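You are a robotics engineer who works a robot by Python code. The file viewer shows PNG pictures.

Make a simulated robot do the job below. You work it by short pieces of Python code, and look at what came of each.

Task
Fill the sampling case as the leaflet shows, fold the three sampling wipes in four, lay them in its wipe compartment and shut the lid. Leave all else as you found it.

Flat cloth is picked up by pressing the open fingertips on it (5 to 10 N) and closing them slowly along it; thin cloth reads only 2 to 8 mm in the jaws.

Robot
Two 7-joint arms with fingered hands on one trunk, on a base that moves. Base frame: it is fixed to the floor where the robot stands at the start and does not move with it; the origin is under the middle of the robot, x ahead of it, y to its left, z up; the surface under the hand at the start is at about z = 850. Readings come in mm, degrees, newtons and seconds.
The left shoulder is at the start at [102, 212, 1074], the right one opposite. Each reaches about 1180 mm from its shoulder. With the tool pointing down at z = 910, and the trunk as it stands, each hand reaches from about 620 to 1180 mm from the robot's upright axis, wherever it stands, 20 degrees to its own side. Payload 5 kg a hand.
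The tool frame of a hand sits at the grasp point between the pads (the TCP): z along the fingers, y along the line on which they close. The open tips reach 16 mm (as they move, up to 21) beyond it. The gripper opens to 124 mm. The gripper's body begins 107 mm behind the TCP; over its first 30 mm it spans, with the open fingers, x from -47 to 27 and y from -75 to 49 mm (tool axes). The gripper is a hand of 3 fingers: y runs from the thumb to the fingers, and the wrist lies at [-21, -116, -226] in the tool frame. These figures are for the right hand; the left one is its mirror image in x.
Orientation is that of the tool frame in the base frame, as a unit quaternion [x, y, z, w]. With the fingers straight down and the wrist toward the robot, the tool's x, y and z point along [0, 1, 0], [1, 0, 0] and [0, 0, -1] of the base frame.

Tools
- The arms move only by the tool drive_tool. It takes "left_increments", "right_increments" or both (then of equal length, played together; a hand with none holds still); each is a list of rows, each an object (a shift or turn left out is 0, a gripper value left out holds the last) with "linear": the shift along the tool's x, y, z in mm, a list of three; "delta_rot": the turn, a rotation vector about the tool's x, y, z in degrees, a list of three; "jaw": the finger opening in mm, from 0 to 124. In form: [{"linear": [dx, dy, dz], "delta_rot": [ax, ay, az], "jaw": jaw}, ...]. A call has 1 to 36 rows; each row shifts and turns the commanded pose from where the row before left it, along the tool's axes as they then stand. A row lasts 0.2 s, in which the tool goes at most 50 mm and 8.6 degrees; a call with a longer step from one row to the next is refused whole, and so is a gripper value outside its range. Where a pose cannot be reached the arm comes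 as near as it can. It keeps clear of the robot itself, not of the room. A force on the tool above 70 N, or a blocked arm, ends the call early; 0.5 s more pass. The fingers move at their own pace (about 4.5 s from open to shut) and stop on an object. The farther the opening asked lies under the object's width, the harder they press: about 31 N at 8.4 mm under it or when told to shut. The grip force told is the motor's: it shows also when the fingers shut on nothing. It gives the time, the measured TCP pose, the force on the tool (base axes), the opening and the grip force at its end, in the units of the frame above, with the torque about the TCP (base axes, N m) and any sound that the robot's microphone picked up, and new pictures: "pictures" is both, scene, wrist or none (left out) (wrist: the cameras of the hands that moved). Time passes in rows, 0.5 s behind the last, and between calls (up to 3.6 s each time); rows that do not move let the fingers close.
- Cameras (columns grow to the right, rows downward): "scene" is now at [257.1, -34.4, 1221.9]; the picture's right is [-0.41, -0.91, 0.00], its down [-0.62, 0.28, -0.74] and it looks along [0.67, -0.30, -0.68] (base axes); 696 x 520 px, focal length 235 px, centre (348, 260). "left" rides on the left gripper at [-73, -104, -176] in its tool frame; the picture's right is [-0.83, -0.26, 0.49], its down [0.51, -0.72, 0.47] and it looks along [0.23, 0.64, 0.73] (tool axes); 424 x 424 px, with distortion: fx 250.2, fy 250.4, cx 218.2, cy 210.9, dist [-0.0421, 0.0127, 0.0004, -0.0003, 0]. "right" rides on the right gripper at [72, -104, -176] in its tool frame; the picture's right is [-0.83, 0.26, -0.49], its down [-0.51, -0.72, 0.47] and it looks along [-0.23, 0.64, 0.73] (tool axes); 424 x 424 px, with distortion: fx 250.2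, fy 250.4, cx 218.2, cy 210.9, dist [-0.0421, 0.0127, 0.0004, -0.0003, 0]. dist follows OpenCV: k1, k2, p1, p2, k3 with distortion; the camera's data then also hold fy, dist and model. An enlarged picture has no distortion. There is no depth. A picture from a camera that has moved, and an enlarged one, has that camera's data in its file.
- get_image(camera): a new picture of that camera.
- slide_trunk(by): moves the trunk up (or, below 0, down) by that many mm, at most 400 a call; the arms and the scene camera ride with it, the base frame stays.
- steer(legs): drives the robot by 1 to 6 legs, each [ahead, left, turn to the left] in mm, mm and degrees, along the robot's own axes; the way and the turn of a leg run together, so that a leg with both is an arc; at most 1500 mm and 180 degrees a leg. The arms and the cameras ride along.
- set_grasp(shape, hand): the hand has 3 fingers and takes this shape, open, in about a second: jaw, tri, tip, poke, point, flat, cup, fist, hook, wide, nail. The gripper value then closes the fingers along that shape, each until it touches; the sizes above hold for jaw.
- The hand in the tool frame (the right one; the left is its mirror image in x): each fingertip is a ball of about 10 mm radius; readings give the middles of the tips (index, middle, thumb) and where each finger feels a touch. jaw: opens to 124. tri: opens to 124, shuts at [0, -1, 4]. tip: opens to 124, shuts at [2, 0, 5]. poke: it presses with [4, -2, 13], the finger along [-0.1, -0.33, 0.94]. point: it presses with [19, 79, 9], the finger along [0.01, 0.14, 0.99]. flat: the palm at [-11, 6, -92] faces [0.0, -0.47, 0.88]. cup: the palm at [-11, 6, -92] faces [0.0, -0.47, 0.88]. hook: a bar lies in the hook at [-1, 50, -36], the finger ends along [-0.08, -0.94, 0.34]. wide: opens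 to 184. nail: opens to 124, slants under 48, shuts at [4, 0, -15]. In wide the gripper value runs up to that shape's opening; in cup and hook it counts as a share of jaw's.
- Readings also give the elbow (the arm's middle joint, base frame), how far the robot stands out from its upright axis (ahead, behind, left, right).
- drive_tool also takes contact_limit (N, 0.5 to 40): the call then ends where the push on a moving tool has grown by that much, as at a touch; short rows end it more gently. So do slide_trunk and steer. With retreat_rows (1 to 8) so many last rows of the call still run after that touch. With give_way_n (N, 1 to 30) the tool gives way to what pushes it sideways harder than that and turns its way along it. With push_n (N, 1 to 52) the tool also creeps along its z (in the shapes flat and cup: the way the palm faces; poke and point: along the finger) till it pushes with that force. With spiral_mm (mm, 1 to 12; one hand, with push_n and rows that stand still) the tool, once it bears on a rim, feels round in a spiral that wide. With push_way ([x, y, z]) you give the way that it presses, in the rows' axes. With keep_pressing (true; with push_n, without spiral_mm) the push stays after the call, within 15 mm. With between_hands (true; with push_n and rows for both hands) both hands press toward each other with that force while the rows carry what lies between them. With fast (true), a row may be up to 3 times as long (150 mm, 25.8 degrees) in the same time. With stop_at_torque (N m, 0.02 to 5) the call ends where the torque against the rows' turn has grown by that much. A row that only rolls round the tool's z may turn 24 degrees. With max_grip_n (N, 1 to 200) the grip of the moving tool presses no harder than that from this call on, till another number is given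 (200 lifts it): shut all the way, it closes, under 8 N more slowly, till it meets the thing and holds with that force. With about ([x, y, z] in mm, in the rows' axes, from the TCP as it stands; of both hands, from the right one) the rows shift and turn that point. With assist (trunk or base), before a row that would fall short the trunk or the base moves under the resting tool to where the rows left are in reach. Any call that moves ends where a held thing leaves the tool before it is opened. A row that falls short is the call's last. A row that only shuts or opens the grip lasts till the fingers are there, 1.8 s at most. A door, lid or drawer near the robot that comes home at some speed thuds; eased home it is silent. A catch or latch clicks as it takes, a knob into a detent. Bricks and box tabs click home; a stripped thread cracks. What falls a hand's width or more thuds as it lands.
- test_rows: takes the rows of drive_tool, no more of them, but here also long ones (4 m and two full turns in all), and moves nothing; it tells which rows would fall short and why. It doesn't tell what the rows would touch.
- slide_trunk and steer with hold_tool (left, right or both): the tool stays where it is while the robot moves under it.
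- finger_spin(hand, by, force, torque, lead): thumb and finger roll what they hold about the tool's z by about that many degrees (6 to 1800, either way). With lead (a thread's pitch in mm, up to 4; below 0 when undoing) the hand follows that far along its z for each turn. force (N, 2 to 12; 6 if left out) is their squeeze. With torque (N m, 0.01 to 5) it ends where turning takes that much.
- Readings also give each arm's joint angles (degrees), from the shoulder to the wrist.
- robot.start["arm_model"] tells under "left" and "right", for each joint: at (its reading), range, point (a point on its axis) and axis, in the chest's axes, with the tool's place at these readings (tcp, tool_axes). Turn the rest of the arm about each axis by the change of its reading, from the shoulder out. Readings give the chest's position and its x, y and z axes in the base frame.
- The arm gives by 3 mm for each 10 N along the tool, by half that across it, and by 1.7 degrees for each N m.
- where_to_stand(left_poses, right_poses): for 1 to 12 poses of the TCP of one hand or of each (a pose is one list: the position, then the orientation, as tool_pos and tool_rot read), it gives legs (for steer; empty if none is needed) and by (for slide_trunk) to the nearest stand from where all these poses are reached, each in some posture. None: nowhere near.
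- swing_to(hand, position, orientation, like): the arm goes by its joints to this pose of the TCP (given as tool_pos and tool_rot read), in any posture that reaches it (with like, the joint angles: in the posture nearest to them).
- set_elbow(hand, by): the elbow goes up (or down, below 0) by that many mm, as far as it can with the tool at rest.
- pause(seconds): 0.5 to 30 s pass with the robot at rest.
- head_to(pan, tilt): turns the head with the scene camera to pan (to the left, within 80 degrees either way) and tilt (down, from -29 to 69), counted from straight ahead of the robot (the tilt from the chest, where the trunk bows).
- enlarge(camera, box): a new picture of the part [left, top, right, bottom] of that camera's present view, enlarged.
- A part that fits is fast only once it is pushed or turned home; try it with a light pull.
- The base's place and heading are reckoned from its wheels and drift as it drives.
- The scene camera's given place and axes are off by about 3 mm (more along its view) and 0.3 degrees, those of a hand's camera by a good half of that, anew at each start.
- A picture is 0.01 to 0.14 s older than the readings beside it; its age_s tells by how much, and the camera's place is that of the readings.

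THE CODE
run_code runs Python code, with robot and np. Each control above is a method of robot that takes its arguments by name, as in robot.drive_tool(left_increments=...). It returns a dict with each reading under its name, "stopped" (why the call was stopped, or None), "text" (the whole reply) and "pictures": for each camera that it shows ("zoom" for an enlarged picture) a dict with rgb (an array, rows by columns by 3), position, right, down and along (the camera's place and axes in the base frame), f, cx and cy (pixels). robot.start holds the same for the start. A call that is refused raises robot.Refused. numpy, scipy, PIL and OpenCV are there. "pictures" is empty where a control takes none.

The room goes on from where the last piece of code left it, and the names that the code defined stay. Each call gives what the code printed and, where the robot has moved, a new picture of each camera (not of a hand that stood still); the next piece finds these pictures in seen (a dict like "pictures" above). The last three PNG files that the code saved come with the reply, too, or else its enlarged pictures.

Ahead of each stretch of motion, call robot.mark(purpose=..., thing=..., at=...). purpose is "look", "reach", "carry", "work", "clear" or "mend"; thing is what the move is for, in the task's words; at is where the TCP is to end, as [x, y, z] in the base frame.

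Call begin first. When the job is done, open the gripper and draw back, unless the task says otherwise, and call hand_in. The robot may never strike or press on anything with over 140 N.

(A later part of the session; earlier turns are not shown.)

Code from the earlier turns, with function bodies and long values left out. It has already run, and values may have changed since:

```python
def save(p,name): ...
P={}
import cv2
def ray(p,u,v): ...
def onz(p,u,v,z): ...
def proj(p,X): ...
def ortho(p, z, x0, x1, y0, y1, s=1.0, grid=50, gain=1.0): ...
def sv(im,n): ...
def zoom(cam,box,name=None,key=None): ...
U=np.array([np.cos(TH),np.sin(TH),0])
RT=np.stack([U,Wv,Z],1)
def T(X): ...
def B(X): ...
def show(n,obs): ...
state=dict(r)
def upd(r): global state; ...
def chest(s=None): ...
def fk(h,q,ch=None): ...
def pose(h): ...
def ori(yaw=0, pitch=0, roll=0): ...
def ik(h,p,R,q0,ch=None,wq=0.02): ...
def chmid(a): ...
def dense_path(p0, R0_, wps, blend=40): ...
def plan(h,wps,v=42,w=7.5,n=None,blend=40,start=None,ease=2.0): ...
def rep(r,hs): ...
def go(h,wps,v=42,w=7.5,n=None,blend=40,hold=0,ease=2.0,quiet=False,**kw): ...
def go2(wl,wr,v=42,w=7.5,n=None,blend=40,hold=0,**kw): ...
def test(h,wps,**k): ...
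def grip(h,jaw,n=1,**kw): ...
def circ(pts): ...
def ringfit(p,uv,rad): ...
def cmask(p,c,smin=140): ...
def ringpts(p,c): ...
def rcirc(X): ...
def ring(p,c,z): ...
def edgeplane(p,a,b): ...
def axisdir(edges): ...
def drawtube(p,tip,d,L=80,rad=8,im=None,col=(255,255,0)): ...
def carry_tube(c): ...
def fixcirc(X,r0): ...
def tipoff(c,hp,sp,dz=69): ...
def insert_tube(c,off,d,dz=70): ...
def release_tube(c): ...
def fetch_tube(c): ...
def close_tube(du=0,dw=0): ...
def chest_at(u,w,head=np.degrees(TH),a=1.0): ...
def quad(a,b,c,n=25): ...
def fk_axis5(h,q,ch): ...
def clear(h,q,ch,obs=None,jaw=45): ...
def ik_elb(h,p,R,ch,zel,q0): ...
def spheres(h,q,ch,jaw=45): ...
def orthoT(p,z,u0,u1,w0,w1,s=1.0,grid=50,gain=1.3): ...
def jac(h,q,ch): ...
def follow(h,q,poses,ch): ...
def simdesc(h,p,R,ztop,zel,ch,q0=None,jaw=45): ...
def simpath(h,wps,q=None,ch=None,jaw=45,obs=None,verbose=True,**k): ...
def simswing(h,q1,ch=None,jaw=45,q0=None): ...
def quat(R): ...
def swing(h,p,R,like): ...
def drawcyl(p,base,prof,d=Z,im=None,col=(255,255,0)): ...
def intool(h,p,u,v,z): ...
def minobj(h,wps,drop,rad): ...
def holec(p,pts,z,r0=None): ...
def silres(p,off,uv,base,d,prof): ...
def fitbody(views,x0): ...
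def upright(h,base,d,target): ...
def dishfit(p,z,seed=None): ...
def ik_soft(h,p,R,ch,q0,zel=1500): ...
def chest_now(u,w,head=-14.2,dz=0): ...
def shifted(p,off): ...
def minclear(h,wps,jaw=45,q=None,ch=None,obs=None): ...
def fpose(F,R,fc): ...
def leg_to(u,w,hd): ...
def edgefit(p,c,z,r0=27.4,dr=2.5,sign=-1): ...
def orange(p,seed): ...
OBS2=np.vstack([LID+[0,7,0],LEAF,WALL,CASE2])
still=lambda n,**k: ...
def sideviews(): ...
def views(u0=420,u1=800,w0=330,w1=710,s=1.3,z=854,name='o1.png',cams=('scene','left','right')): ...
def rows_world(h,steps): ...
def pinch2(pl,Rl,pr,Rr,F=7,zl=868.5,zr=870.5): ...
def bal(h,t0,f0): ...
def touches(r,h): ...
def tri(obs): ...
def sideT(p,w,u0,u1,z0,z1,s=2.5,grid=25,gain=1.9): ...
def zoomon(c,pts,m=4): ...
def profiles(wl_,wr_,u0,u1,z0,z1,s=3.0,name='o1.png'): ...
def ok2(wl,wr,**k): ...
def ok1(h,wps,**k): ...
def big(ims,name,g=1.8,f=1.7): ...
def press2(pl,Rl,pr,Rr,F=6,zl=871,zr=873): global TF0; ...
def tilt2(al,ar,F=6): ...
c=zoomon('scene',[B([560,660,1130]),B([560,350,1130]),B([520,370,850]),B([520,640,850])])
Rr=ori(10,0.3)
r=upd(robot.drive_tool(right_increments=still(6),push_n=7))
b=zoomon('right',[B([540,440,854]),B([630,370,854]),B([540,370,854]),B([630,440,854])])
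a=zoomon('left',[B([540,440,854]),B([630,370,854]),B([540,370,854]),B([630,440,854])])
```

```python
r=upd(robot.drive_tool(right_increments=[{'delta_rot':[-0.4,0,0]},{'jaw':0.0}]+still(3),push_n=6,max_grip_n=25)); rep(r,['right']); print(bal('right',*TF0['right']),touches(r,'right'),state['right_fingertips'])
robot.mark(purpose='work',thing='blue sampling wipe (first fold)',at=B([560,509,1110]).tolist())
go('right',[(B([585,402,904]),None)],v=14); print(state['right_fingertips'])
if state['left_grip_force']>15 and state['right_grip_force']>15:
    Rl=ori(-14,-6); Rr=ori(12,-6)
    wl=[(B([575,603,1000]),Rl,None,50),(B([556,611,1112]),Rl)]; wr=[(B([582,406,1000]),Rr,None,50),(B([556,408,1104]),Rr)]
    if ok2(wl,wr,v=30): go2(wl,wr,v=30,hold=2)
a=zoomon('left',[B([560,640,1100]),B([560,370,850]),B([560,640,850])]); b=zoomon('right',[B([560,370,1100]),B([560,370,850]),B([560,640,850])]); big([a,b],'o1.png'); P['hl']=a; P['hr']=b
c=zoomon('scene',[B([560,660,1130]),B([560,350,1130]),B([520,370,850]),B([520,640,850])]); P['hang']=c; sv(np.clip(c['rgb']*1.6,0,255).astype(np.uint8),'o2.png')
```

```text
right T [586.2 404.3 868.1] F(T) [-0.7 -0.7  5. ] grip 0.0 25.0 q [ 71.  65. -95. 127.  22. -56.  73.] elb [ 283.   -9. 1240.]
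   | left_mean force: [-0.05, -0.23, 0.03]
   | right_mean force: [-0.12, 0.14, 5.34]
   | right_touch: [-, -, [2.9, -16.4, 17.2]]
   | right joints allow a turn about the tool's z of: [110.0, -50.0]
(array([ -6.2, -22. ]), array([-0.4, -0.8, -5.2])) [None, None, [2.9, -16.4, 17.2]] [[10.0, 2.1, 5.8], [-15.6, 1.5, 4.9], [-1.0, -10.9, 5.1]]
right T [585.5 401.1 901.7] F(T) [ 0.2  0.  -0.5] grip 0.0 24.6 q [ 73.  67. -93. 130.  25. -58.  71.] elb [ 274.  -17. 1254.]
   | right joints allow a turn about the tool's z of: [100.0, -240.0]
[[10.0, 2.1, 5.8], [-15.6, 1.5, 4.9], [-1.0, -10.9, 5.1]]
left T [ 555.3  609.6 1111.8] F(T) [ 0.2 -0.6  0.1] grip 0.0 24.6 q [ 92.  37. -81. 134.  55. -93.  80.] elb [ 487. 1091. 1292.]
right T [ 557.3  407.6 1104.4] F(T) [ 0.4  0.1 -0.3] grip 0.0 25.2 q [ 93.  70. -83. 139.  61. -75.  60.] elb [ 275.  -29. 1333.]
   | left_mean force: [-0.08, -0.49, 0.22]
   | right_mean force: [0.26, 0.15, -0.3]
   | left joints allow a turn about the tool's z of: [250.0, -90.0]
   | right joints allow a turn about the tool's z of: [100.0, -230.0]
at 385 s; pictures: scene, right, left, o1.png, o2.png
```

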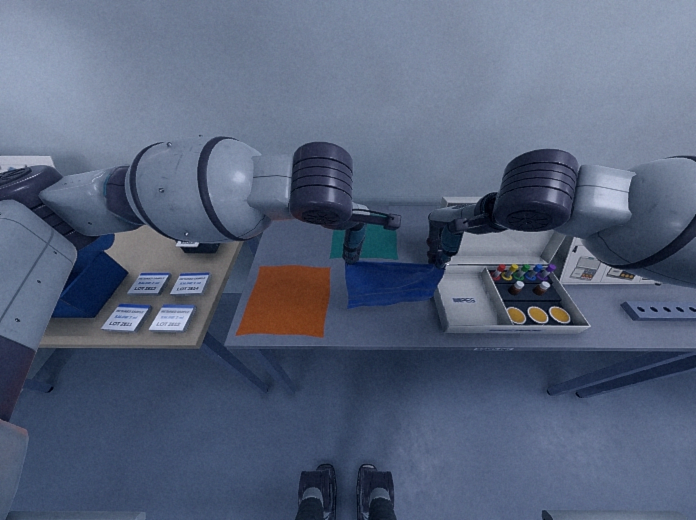

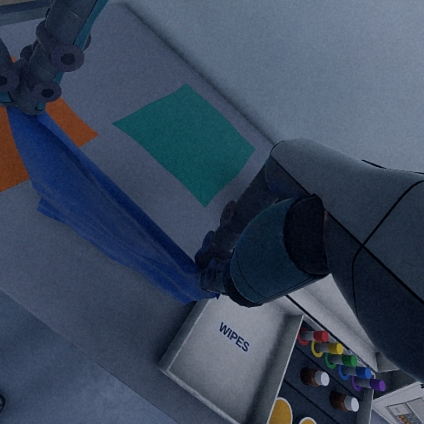

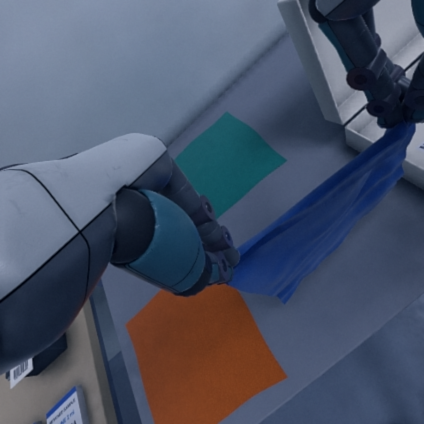

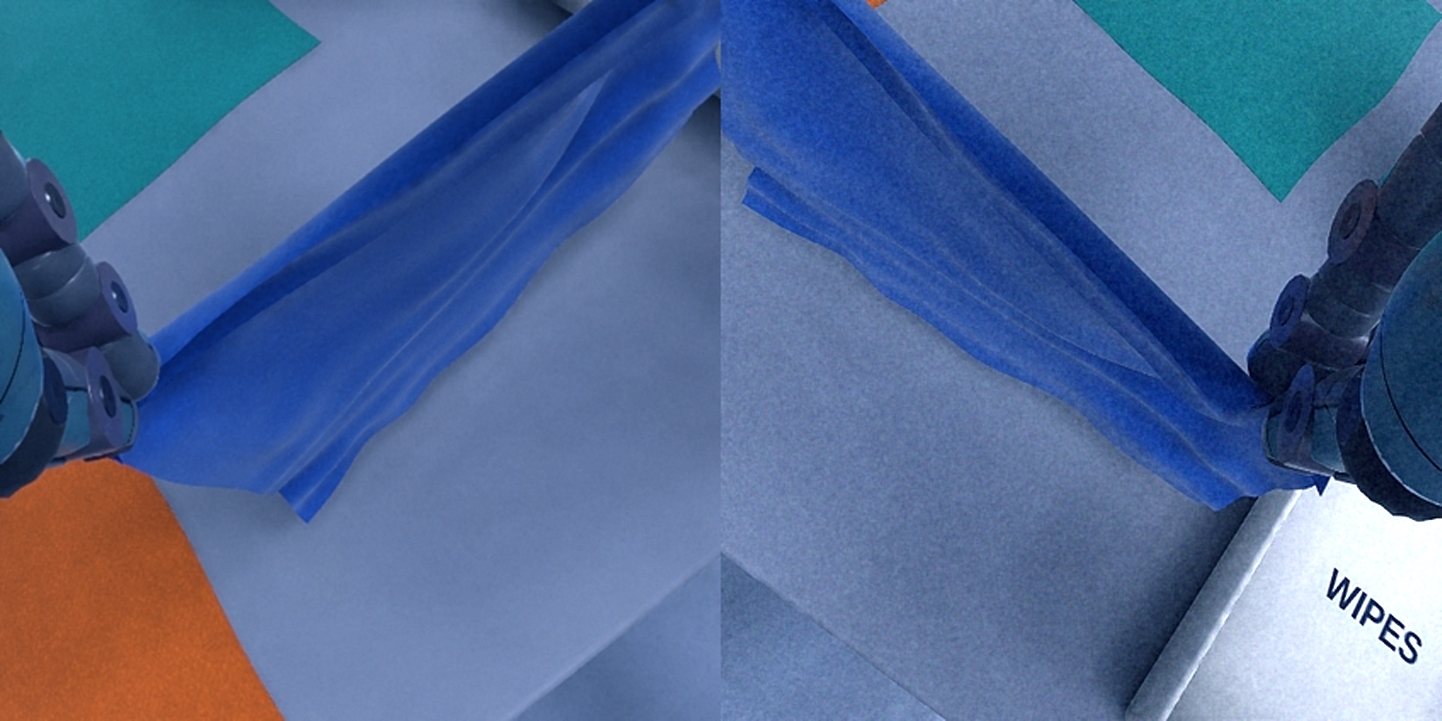

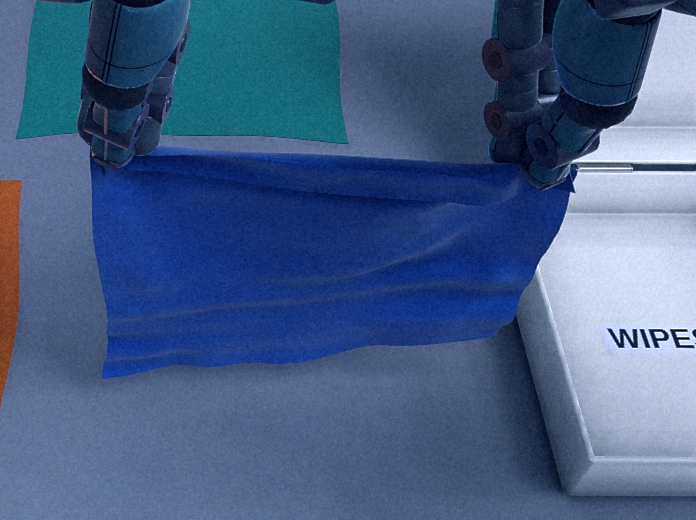

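```python
print(tri([(P['hl'],(180.6,307.6)),(P['hr'],(13,119.4)),(P['hang'],(103,378))]))
print(tri([(P['hr'],(291,300.6)),(P['hang'],(500,336))]))
def frontT(p,u,w0,w1,z0,z1,s=2.0,grid=25,gain=1.9):
    H=int((z1-z0)*s); W=int((w1-w0)*s)
    zs=z1-(np.arange(H)+.5)/s; ws=w1-(np.arange(W)+.5)/s
    ZZ,WW=np.meshgrid(zs,ws,indexing='ij'); X=np.stack([np.full((H,W),u),WW,ZZ],-1)@RT.T
    uv=proj(p,X).astype(np.float32)
    im=cv2.remap(p['rgb'],uv[...,0]-.5,uv[...,1]-.5,cv2.INTER_CUBIC); im=np.clip(im.astype(float)*gain,0,255).astype(np.uint8).copy(); ov=im.copy()
    for x in np.arange(np.ceil(z0/grid)*grid,z1,grid):
        r=int((z1-x)*s); cv2.line(ov,(0,r),(W,r),(255,255,0),1)
        for I in (im,ov): cv2.putText(I,str(int(x)),(2,r-2),0,0.4,(255,255,0),1)
    for y in np.arange(np.ceil(w0/50)*50,w1,50):
        c=int((w1-y)*s); cv2.line(ov,(c,0),(c,H),(255,255,0),1)
        for I in (im,ov): cv2.putText(I,str(int(y)),(c+2,12),0,0.4,(255,255,0),1)
    return cv2.addWeighted(im,0.8,ov,0.2,0)
fl=robot.get_image(camera='left')['pictures']['left']; fr=robot.get_image(camera='right')['pictures']['right']
sv(np.hstack([frontT(P['hang'],550,350,660,830,1130,1.7),frontT(fl,555,350,660,830,1130,1.7),frontT(fr,555,350,660,830,1130,1.7)]),'o1.png')
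```

```text
(array([550., 623., 873.]), [3.4, 3.1, 2.6])
(array([579., 357., 867.]), [2.9, 2.9])
at 386 s; pictures: o1.png
```

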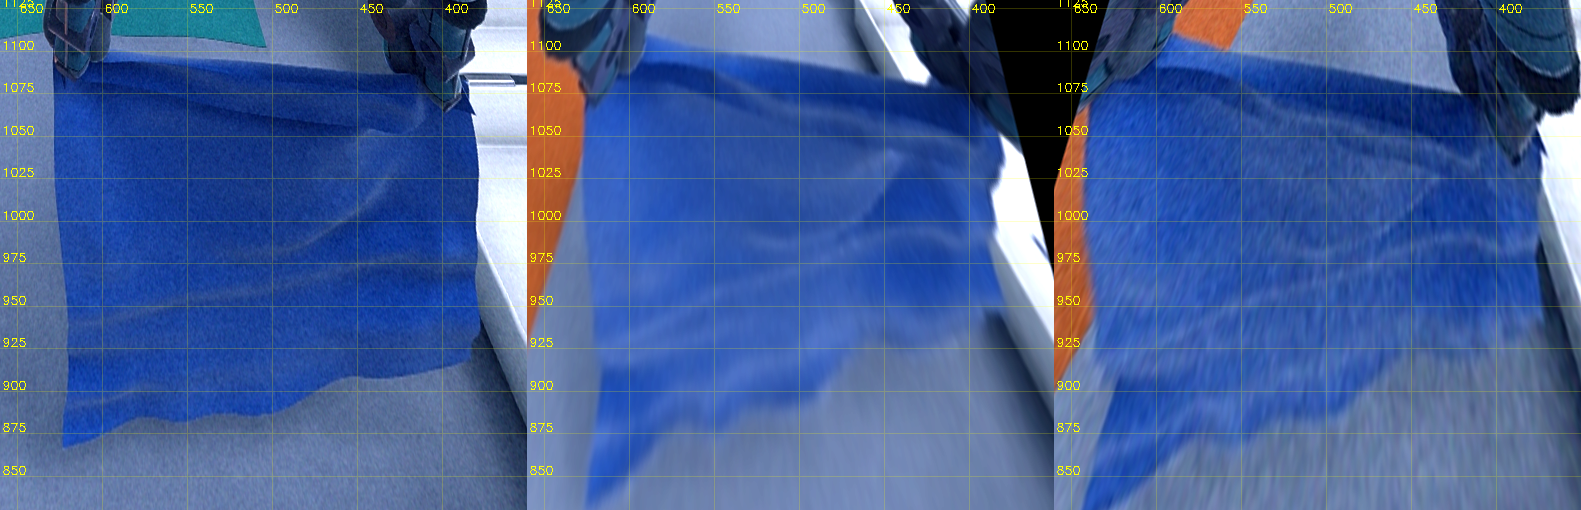

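```python
Rl=ori(-16,0); Rr=ori(12,0)
wl=[(B([580,612,1086]),ori(-15,-4),None,20),(B([712,613,958]),Rl)]
wr=[(B([578,409,1054]),ori(12,-4),None,20),(B([712,410,924]),Rr)]
c=minclear('right',wr,jaw=5,obs=OBS2)
if c>15 and ok2(wl,wr,v=20):
    go2(wl,wr,v=20,hold=1)
    views(500,800,330,690,1.5,name='o3.png')
    a=zoomon('left',[B([720,640,960]),B([720,380,920]),B([600,500,850])]); b=zoomon('right',[B([720,640,960]),B([720,380,920]),B([600,500,850])]); big([a,b],'o1.png')
```

```text
min clear ('knuck', 35) at [712. 410. 924.] end q [ 80.  58. -90. 114.  40. -55.  59.]
left T [711.5 613.5 957.4] F(T) [-0.2 -0.5  0.2] grip 0.0 25.3 q [ 82.  36. -88. 112.  37. -70.  68.] elb [ 472. 1085. 1221.]
right T [711.3 411.2 923.9] F(T) [0.3 0.7 0. ] grip 0.0 25.0 q [ 80.  58. -91. 114.  40. -55.  60.] elb [ 346.   22. 1256.]
   | left joints allow a turn about the tool's z of: [220.0, -110.0]
   | right joints allow a turn about the tool's z of: [120.0, -210.0]
at 390 s; pictures: scene, right, left, o3.png, o1.png
```

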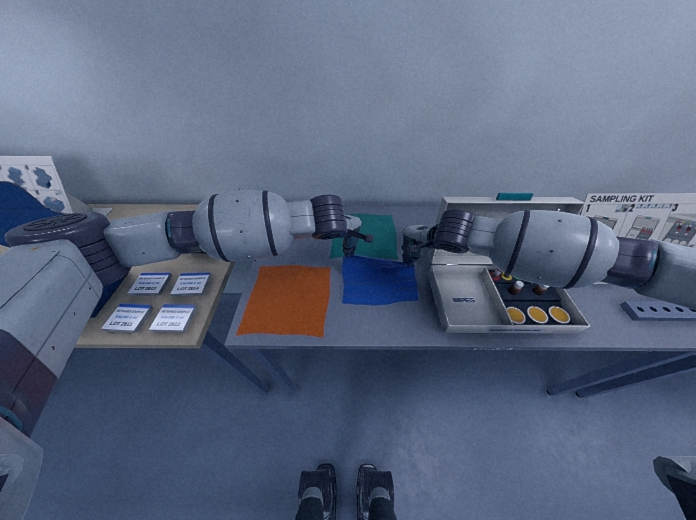

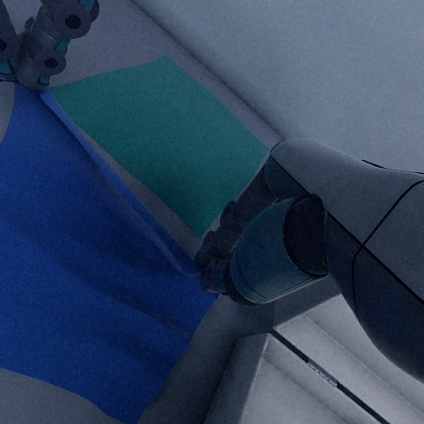

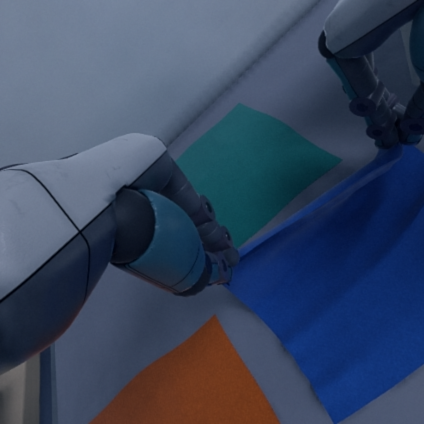

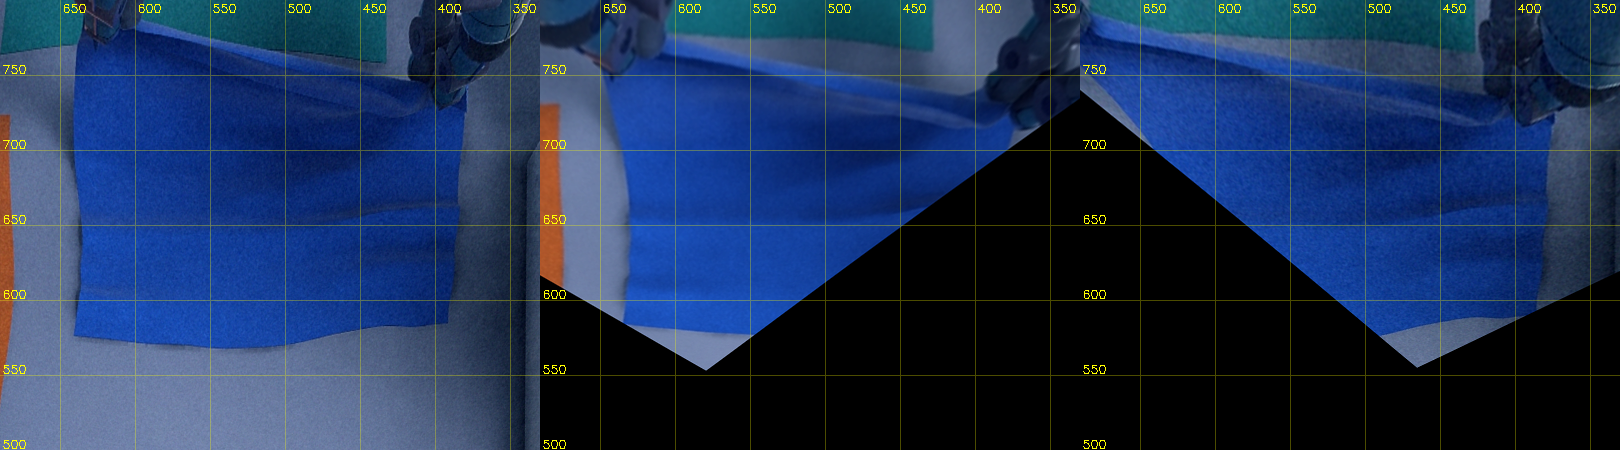

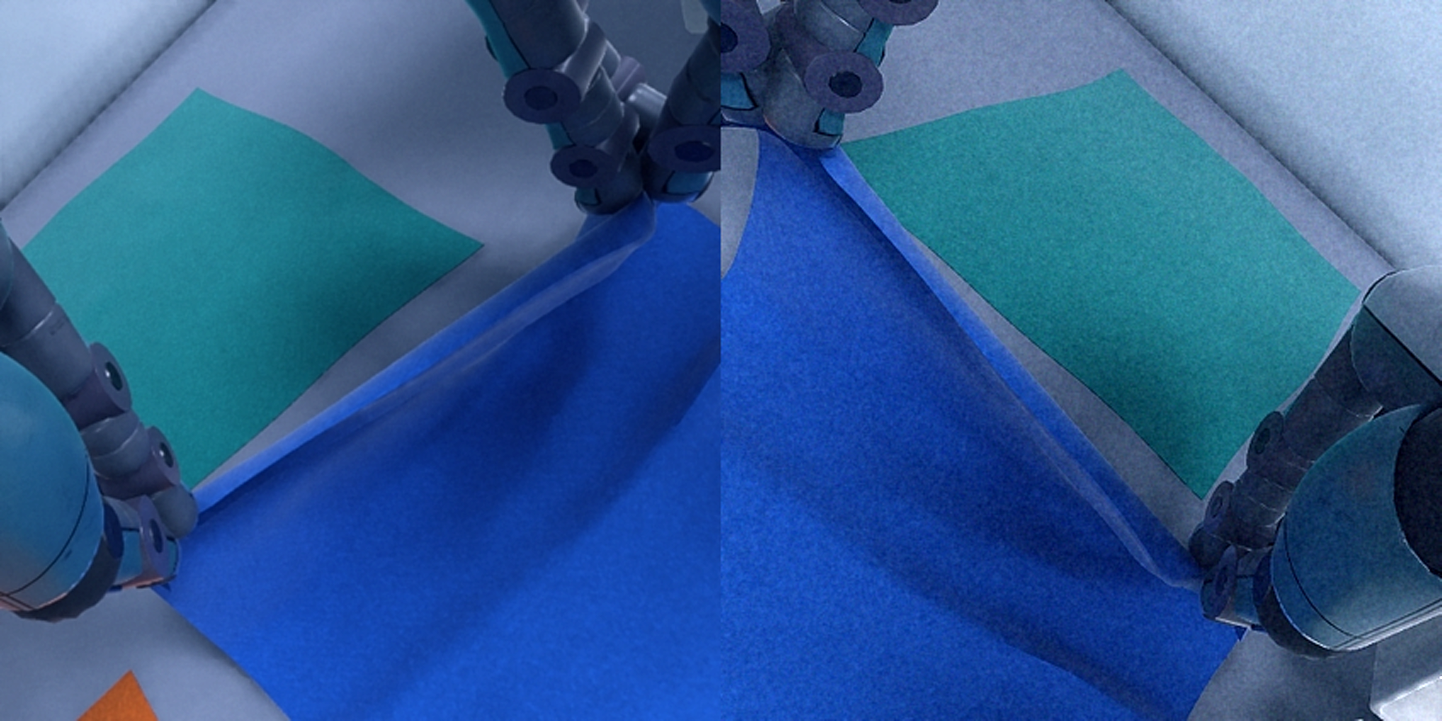

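```python
Rl=ori(-14,0.2); Rr=ori(12,0.4)
wl=[(B([662,613,948]),Rl,None,25),(B([612,612,905]),Rl,None,20),(B([606,612,874]),Rl)]
wr=[(B([672,411,921]),Rr,None,20),(B([634,411,898]),Rr,None,16),(B([631,411,876]),Rr)]
go2(wl,wr,v=16,hold=1)
views(520,780,330,690,1.6,name='o3.png')
a=zoomon('left',[B([720,640,860]),B([720,380,860]),B([570,640,850]),B([600,400,850])]); b=zoomon('right',[B([720,640,860]),B([720,380,860]),B([570,380,850]),B([580,620,850])]); big([a,b],'o1.png')
```

```text
left T [605.7 611.6 874.8] F(T) [ 0.1 -0.2  0.8] grip 0.0 25.1 q [ 72.  38. -93. 121.  22. -74.  79.] elb [ 436. 1096. 1161.]
right T [631.  410.5 875.6] F(T) [ 0.4 -0.1  0.1] grip 0.0 24.7 q [ 72.  62. -92. 122.  28. -54.  67.] elb [ 303.    3. 1235.]
   | left joints allow a turn about the tool's z of: [60.0, -90.0]
   | right joints allow a turn about the tool's z of: [110.0, -40.0]
at 393 s; pictures: scene, right, left, o3.png, o1.png
```

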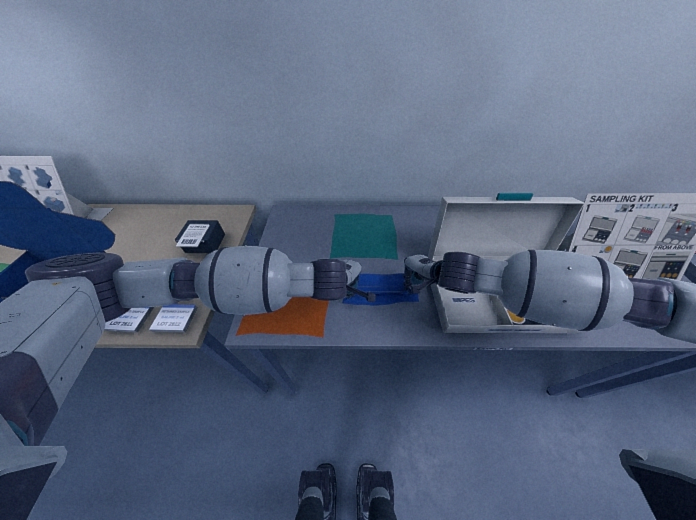

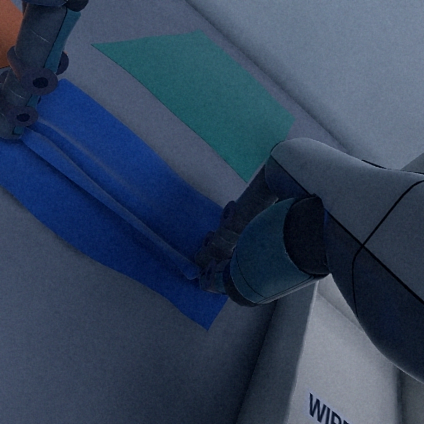

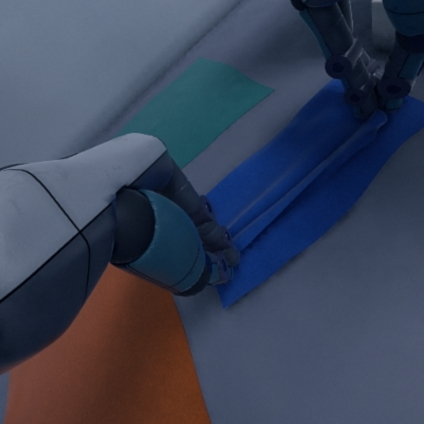

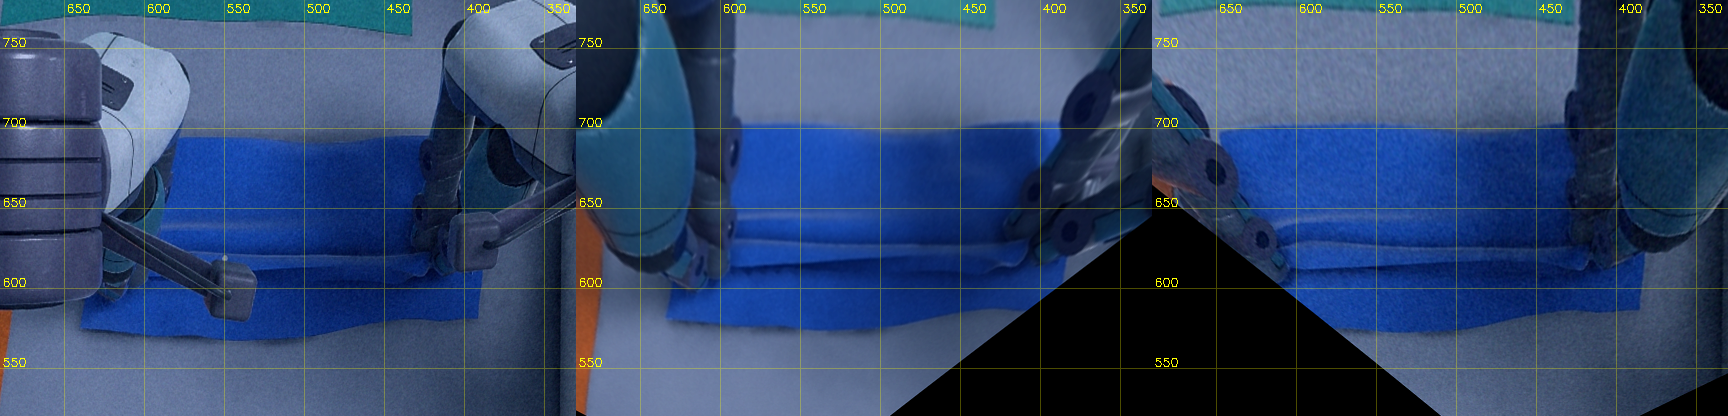

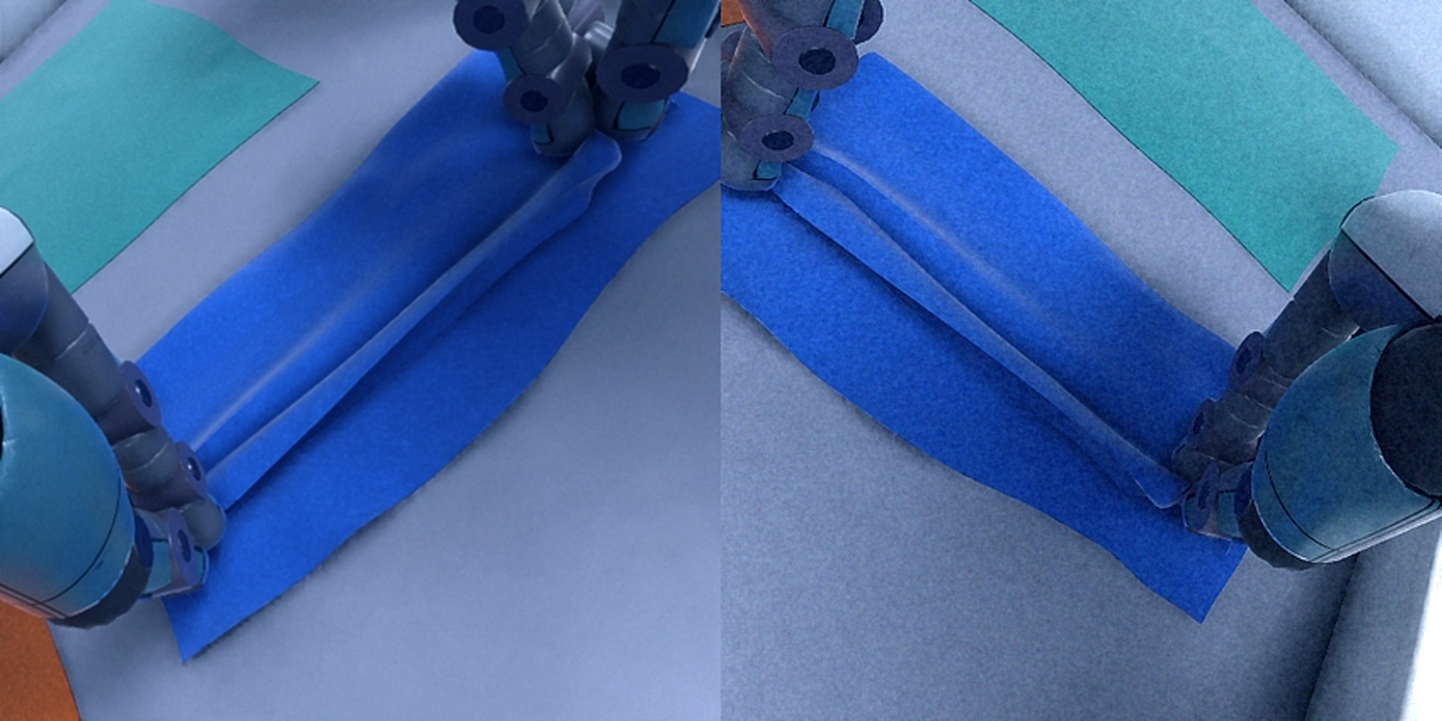

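```python
r=upd(robot.drive_tool(left_increments=still(4),right_increments=still(4),push_n=5)); rep(r,['left','right'])
Ll=rows_world('left',[(-U*2.4,22 if i==0 else None) for i in range(5)])+still(2); Rw=rows_world('right',[(-U*3.2,32 if i==0 else None) for i in range(5)])+still(2)
r=upd(robot.drive_tool(left_increments=Ll,right_increments=Rw,push_n=5)); rep(r,['left','right']); print(state['left_fingertips'],state['right_fingertips'])
a=zoomon('left',[B([720,640,860]),B([720,380,860]),B([570,640,850]),B([600,400,850])]); b=zoomon('right',[B([720,640,860]),B([720,380,860]),B([570,380,850]),B([580,620,850])]); big([a,b],'o1.png')
views(520,780,330,690,1.6,name='o3.png')
```

```text
left T [605.7 611.6 871. ] F(T) [-0.  -0.2  0.8] grip 0.0 25.0 q [ 72.  37. -93. 121.  22. -74.  79.] elb [ 435. 1096. 1158.]
right T [630.8 411.  869.1] F(T) [0.3 0.4 1.7] grip 0.0 25.1 q [ 72.  62. -92. 122.  27. -54.  67.] elb [ 303.    4. 1232.]
   | left_mean force: [0.02, -0.29, 1.07]
   | right_mean force: [0.37, 0.29, 0.36]
   | left joints allow a turn about the tool's z of: [60.0, -90.0]
   | right joints allow a turn about the tool's z of: [110.0, -40.0]
left T [593.8 611.7 865.7] F(T) [ 0.3 -0.3  1.4] grip 23.3 0.1 q [ 71.  38. -93. 122.  21. -75.  79.] elb [ 431. 1097. 1152.]
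right T [615.3 411.2 867.5] F(T) [ 0.8 -0.2  5.9] grip 33.9 0.0 q [ 70.  63. -92. 123.  25. -54.  68.] elb [ 295.   -0. 1231.]
   | left_mean force: [0.25, -0.27, 0.68]
   | right_mean force: [0.48, -0.38, 4.86]
   | right_touch: [-, -, [4.4, -30.6, 15.6]]
   | left joints allow a turn about the tool's z of: [60.0, -90.0]
   | right joints allow a turn about the tool's z of: [110.0, -40.0]
[[-8.0, 20.3, 4.7], [16.2, 21.4, 5.3], [0.2, -21.6, 2.9]] [[9.1, 25.7, 5.2], [-14.1, 25.6, 5.0], [-0.2, -26.7, 3.1]]
at 396 s; pictures: scene, right, left, o1.png, o3.png
```

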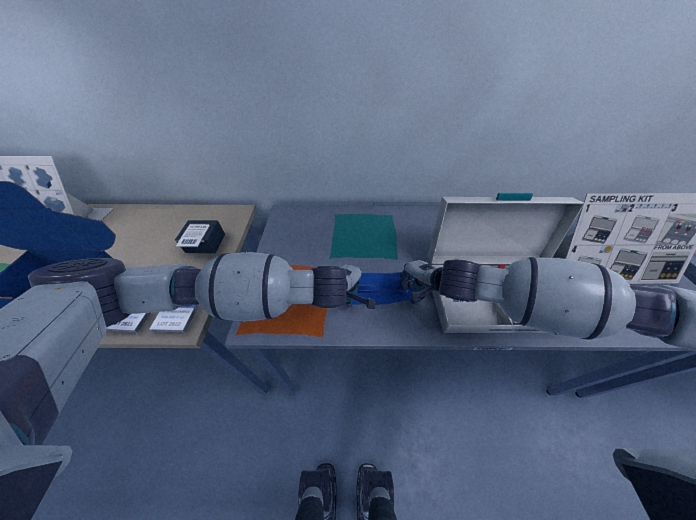

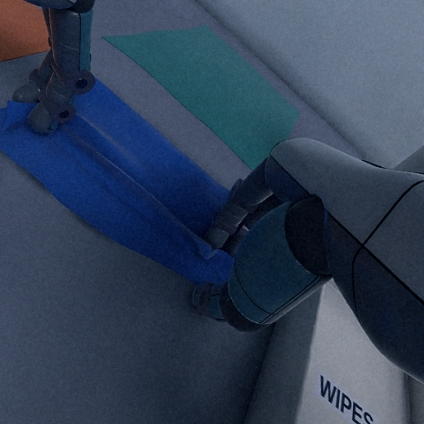

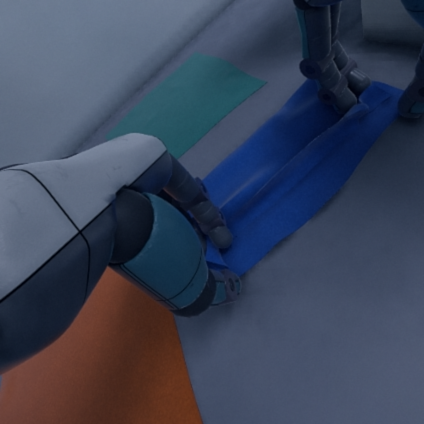

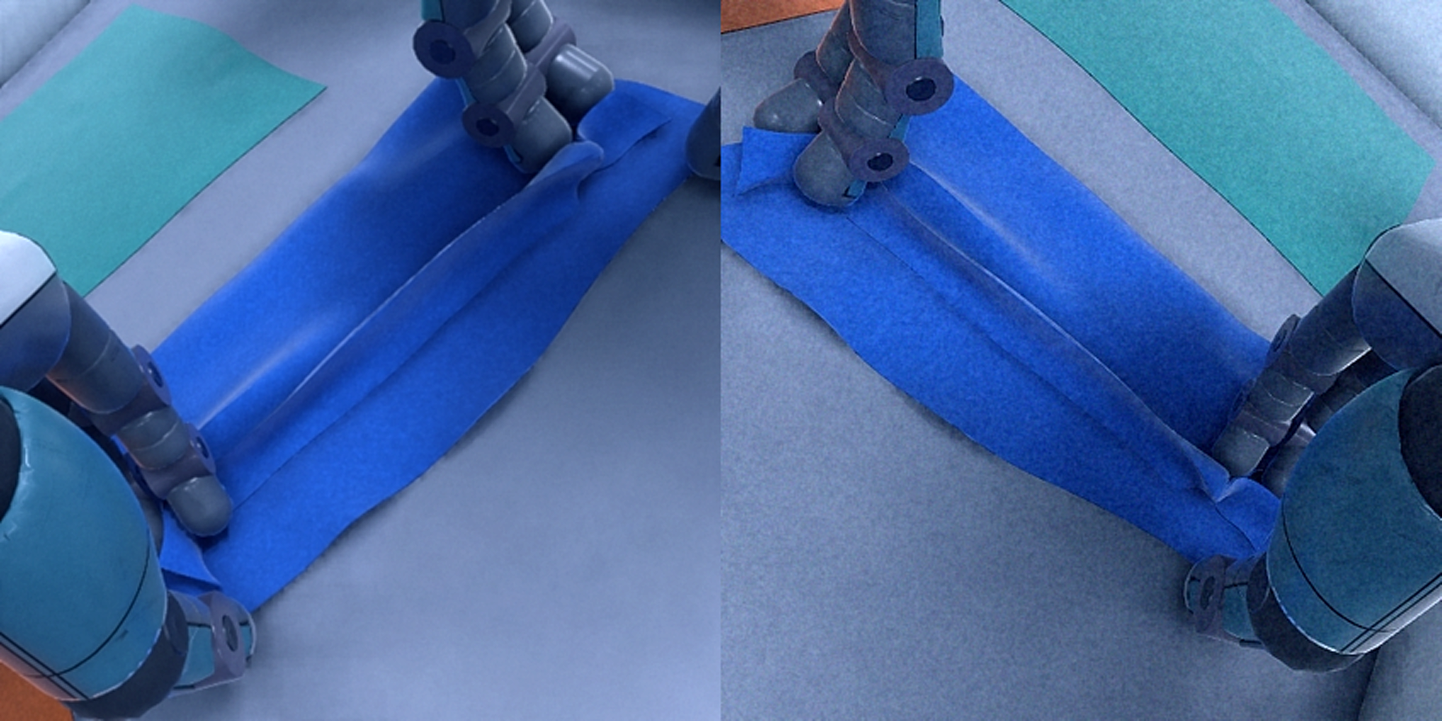

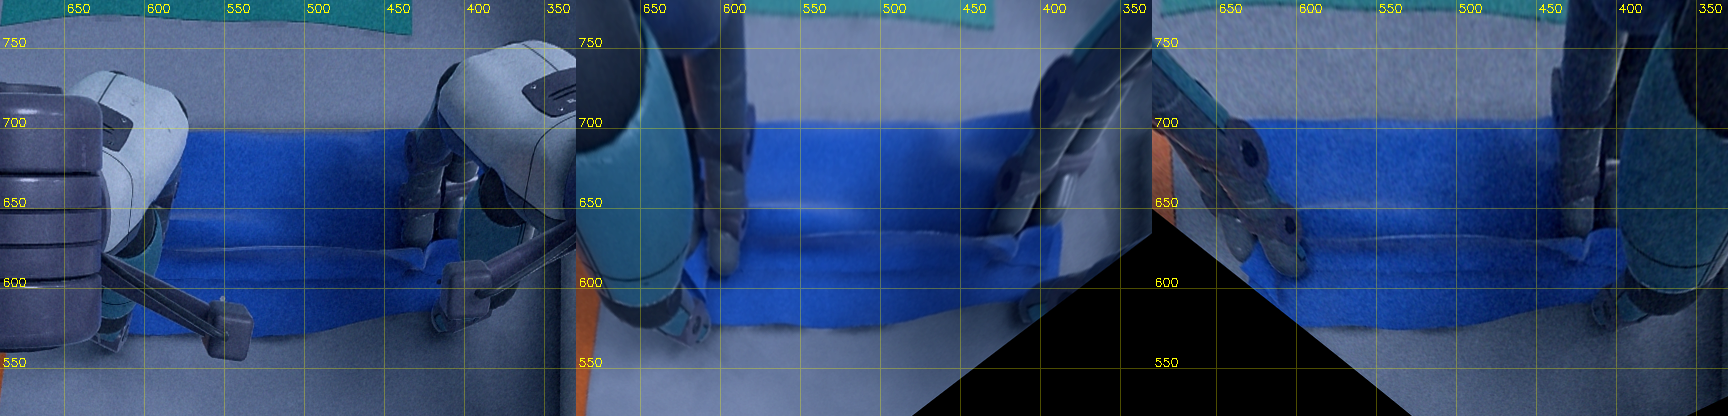

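```python
Rl=ori(-14,-4); Rr=ori(12,-4)
go2([(B([593,611.6,869.7]),Rl,None,2),(B([568,611.6,869.7]),Rl,None,3),(B([562,614,900]),Rl)],[(B([614,411,871.7]),Rr,None,2),(B([589,411,871.7]),Rr,None,3),(B([583,411,902]),Rr)],v=8,w=3,ease=1.0)
a=zoomon('left',[B([720,640,860]),B([720,380,860]),B([570,640,850]),B([600,400,850])]); b=zoomon('right',[B([720,640,860]),B([720,380,860]),B([570,380,850]),B([580,620,850])]); big([a,b],'o1.png')
views(520,780,330,690,1.6,name='o3.png')
```

```text
left T [562.3 613.4 899.5] F(T) [ 0.3 -0.3  0.5] grip 23.3 0.1 q [ 73.  38. -92. 126.  27. -81.  79.] elb [ 437. 1098. 1165.]
right T [582.9 410.8 898.6] F(T) [ 0.6 -0.2 -0.6] grip 32.8 0.0 q [ 73.  65. -90. 128.  33. -60.  65.] elb [ 288.   -8. 1247.]
   | left joints allow a turn about the tool's z of: [250.0, -90.0]
   | right joints allow a turn about the tool's z of: [110.0, -230.0]
at 399 s; pictures: scene, right, left, o1.png, o3.png
```

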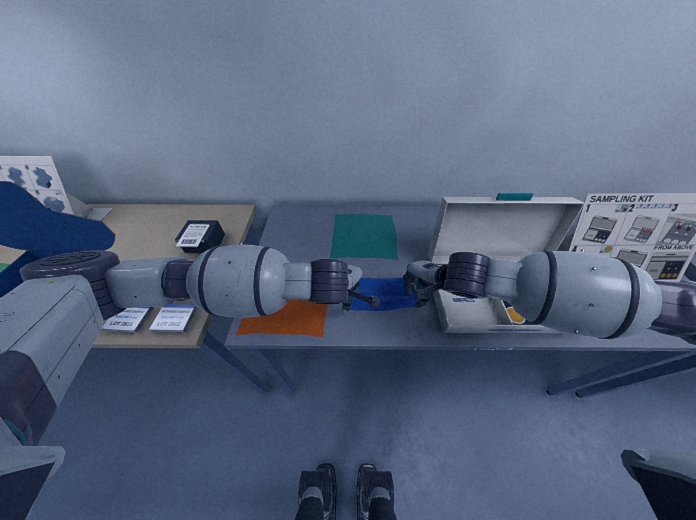

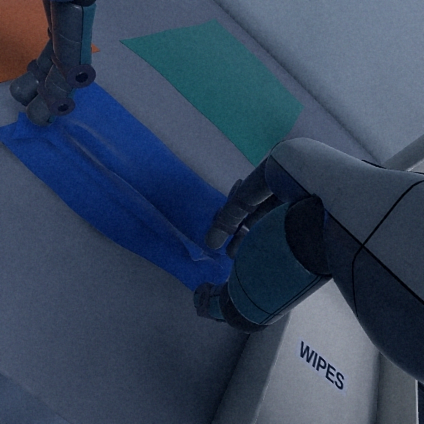

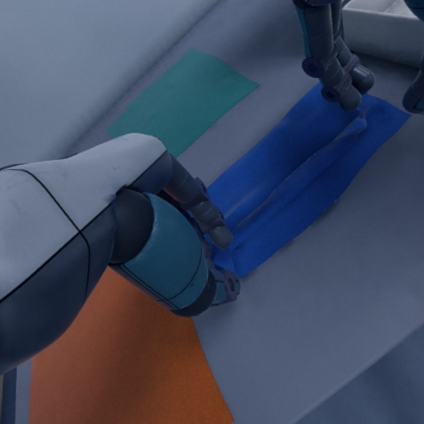

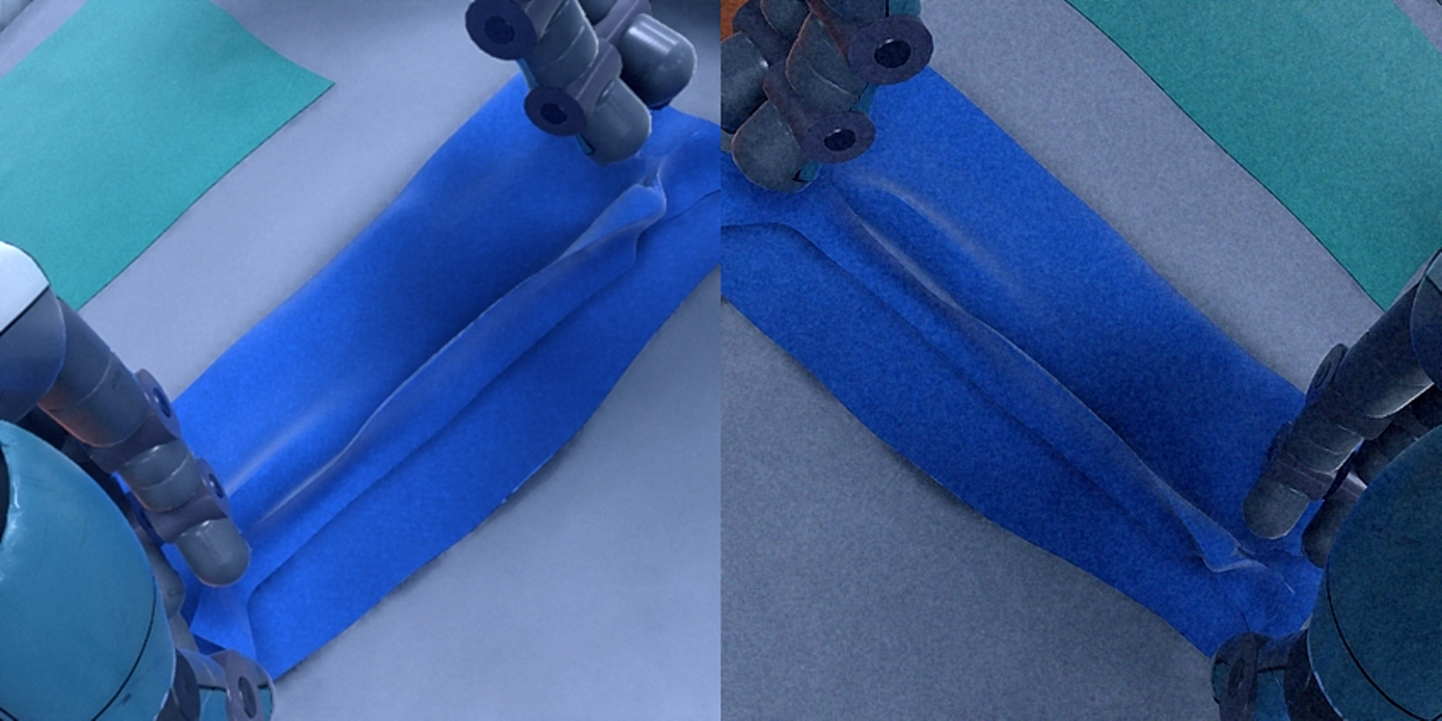

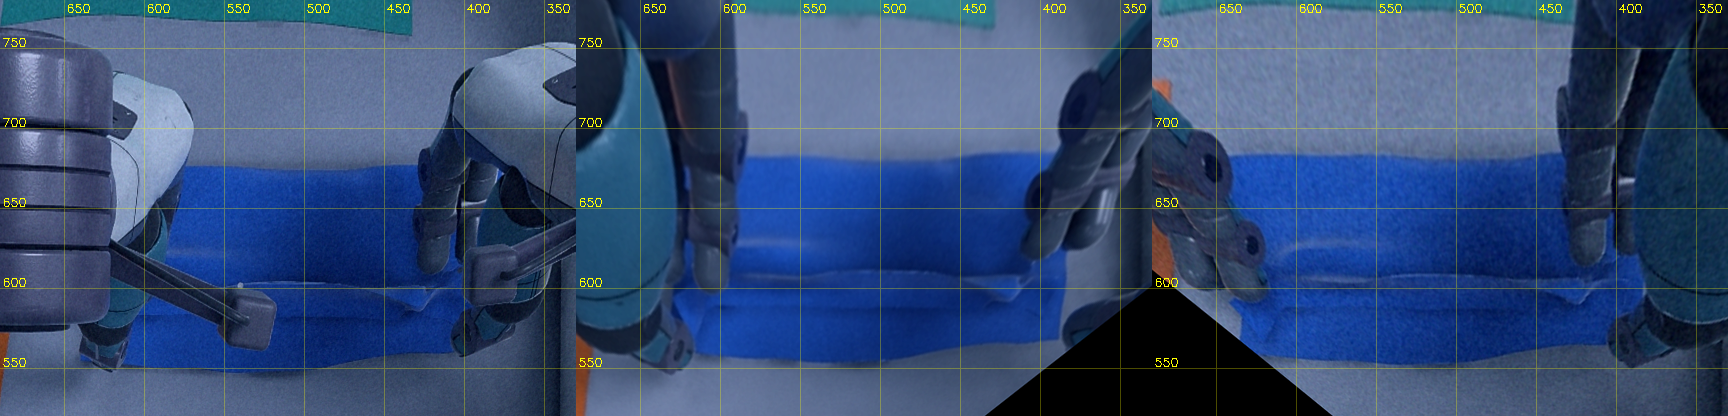

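```python
Rr=ori(90,0.3); Rl=ori(-8,0.3)
wr=[(B([604,416,912]),ori(50,0),42,20),(B([624,414,896]),Rr)]
wl=[(B([565,660,950]),ori(-12,0),42,30),(B([580,800,960]),Rl)]
simpath('right',wr+[(B([624,412,868]),Rr)],jaw=42,obs=OBS2); simpath('left',wl,jaw=42,obs=OBS2)
q=simpath('right',wr+[(B([624,412,868]),Rr),(B([624,440,1000]),Rr),(B([600,400,1160]),ori(70,0)),(B([550,240,1160]),ori(0,-6)),(B([560,240,1095]),ori(0,-4)),(B([690,240,965]),ori(0,0)),(B([575,240,885]),ori(0,0))],jaw=5,obs=OBS2)
```

```text
right 13 rows end q [ 83.  59. -99. 103. 110. -45. -63.] elb [ 345.   20. 1267.] min clear ('ttip', 16) row 12 end [('ttip', 16), ('thumb', 18)] err 0.0 qmin [  73.   59. -102.  103.   33.  -59.  -63.] qmax [ 87.  67. -91. 128. 110. -34.  63.]
left 7 rows end q [ 76.  63. -88. 135.  30. -70.  74.] elb [ 310. 1246. 1253.] min clear ('fing', 256) row 0 end [('tips', 443), ('cam', 446)] err 0.0 qmin [ 73.  39. -92. 128.  27. -81.  74.] qmax [ 76.  63. -88. 135.  30. -70.  79.]
right 37 rows end q [  87.   81. -110.  125.   26.  -45.   74.] elb [ 183.  -56. 1321.] min clear ('tips', 10) row 32 end [('thumb', 38), ('ttip', 44)] err 0.0 qmin [  73.   59. -110.  105.   26.  -69.  -61.] qmax [111.  90. -91. 135. 110. -34.  74.]
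at 399 s; pictures: none, as the robot has not moved
```

```python
robot.mark(purpose='reach',thing='blue sampling wipe (short edge, second fold)',at=B([624,414,896]).tolist())
wl=[(B([570,660,950]),ori(-12,0),42,30),(B([600,790,965]),Rl)]
if ok2(wl,wr): go2(wl,wr,v=36,w=8)
views(520,740,330,690,1.6,name='o3.png')
a=zoomon('right',[B([700,370,854]),B([545,370,854]),B([545,480,854]),B([700,480,854])]); big([a],'o1.png',f=2)
```

```text
left T [600.  790.4 965. ] F(T) [ 0.1 -0.2  0.2] grip 41.6 0.0 q [ 77.  61. -88. 133.  32. -70.  73.] elb [ 326. 1237. 1250.]
right T [623.8 413.9 896.4] F(T) [ 0.1  0.2 -0.3] grip 42.2 0.0 q [ 85.  60. -98. 105. 110. -46. -61.] elb [ 340.   13. 1278.]
   | left joints allow a turn about the tool's z of: [240.0, -100.0]
   | right joints allow a turn about the tool's z of: [190.0, -150.0]
at 402 s; pictures: scene, right, left, o3.png, o1.png
```

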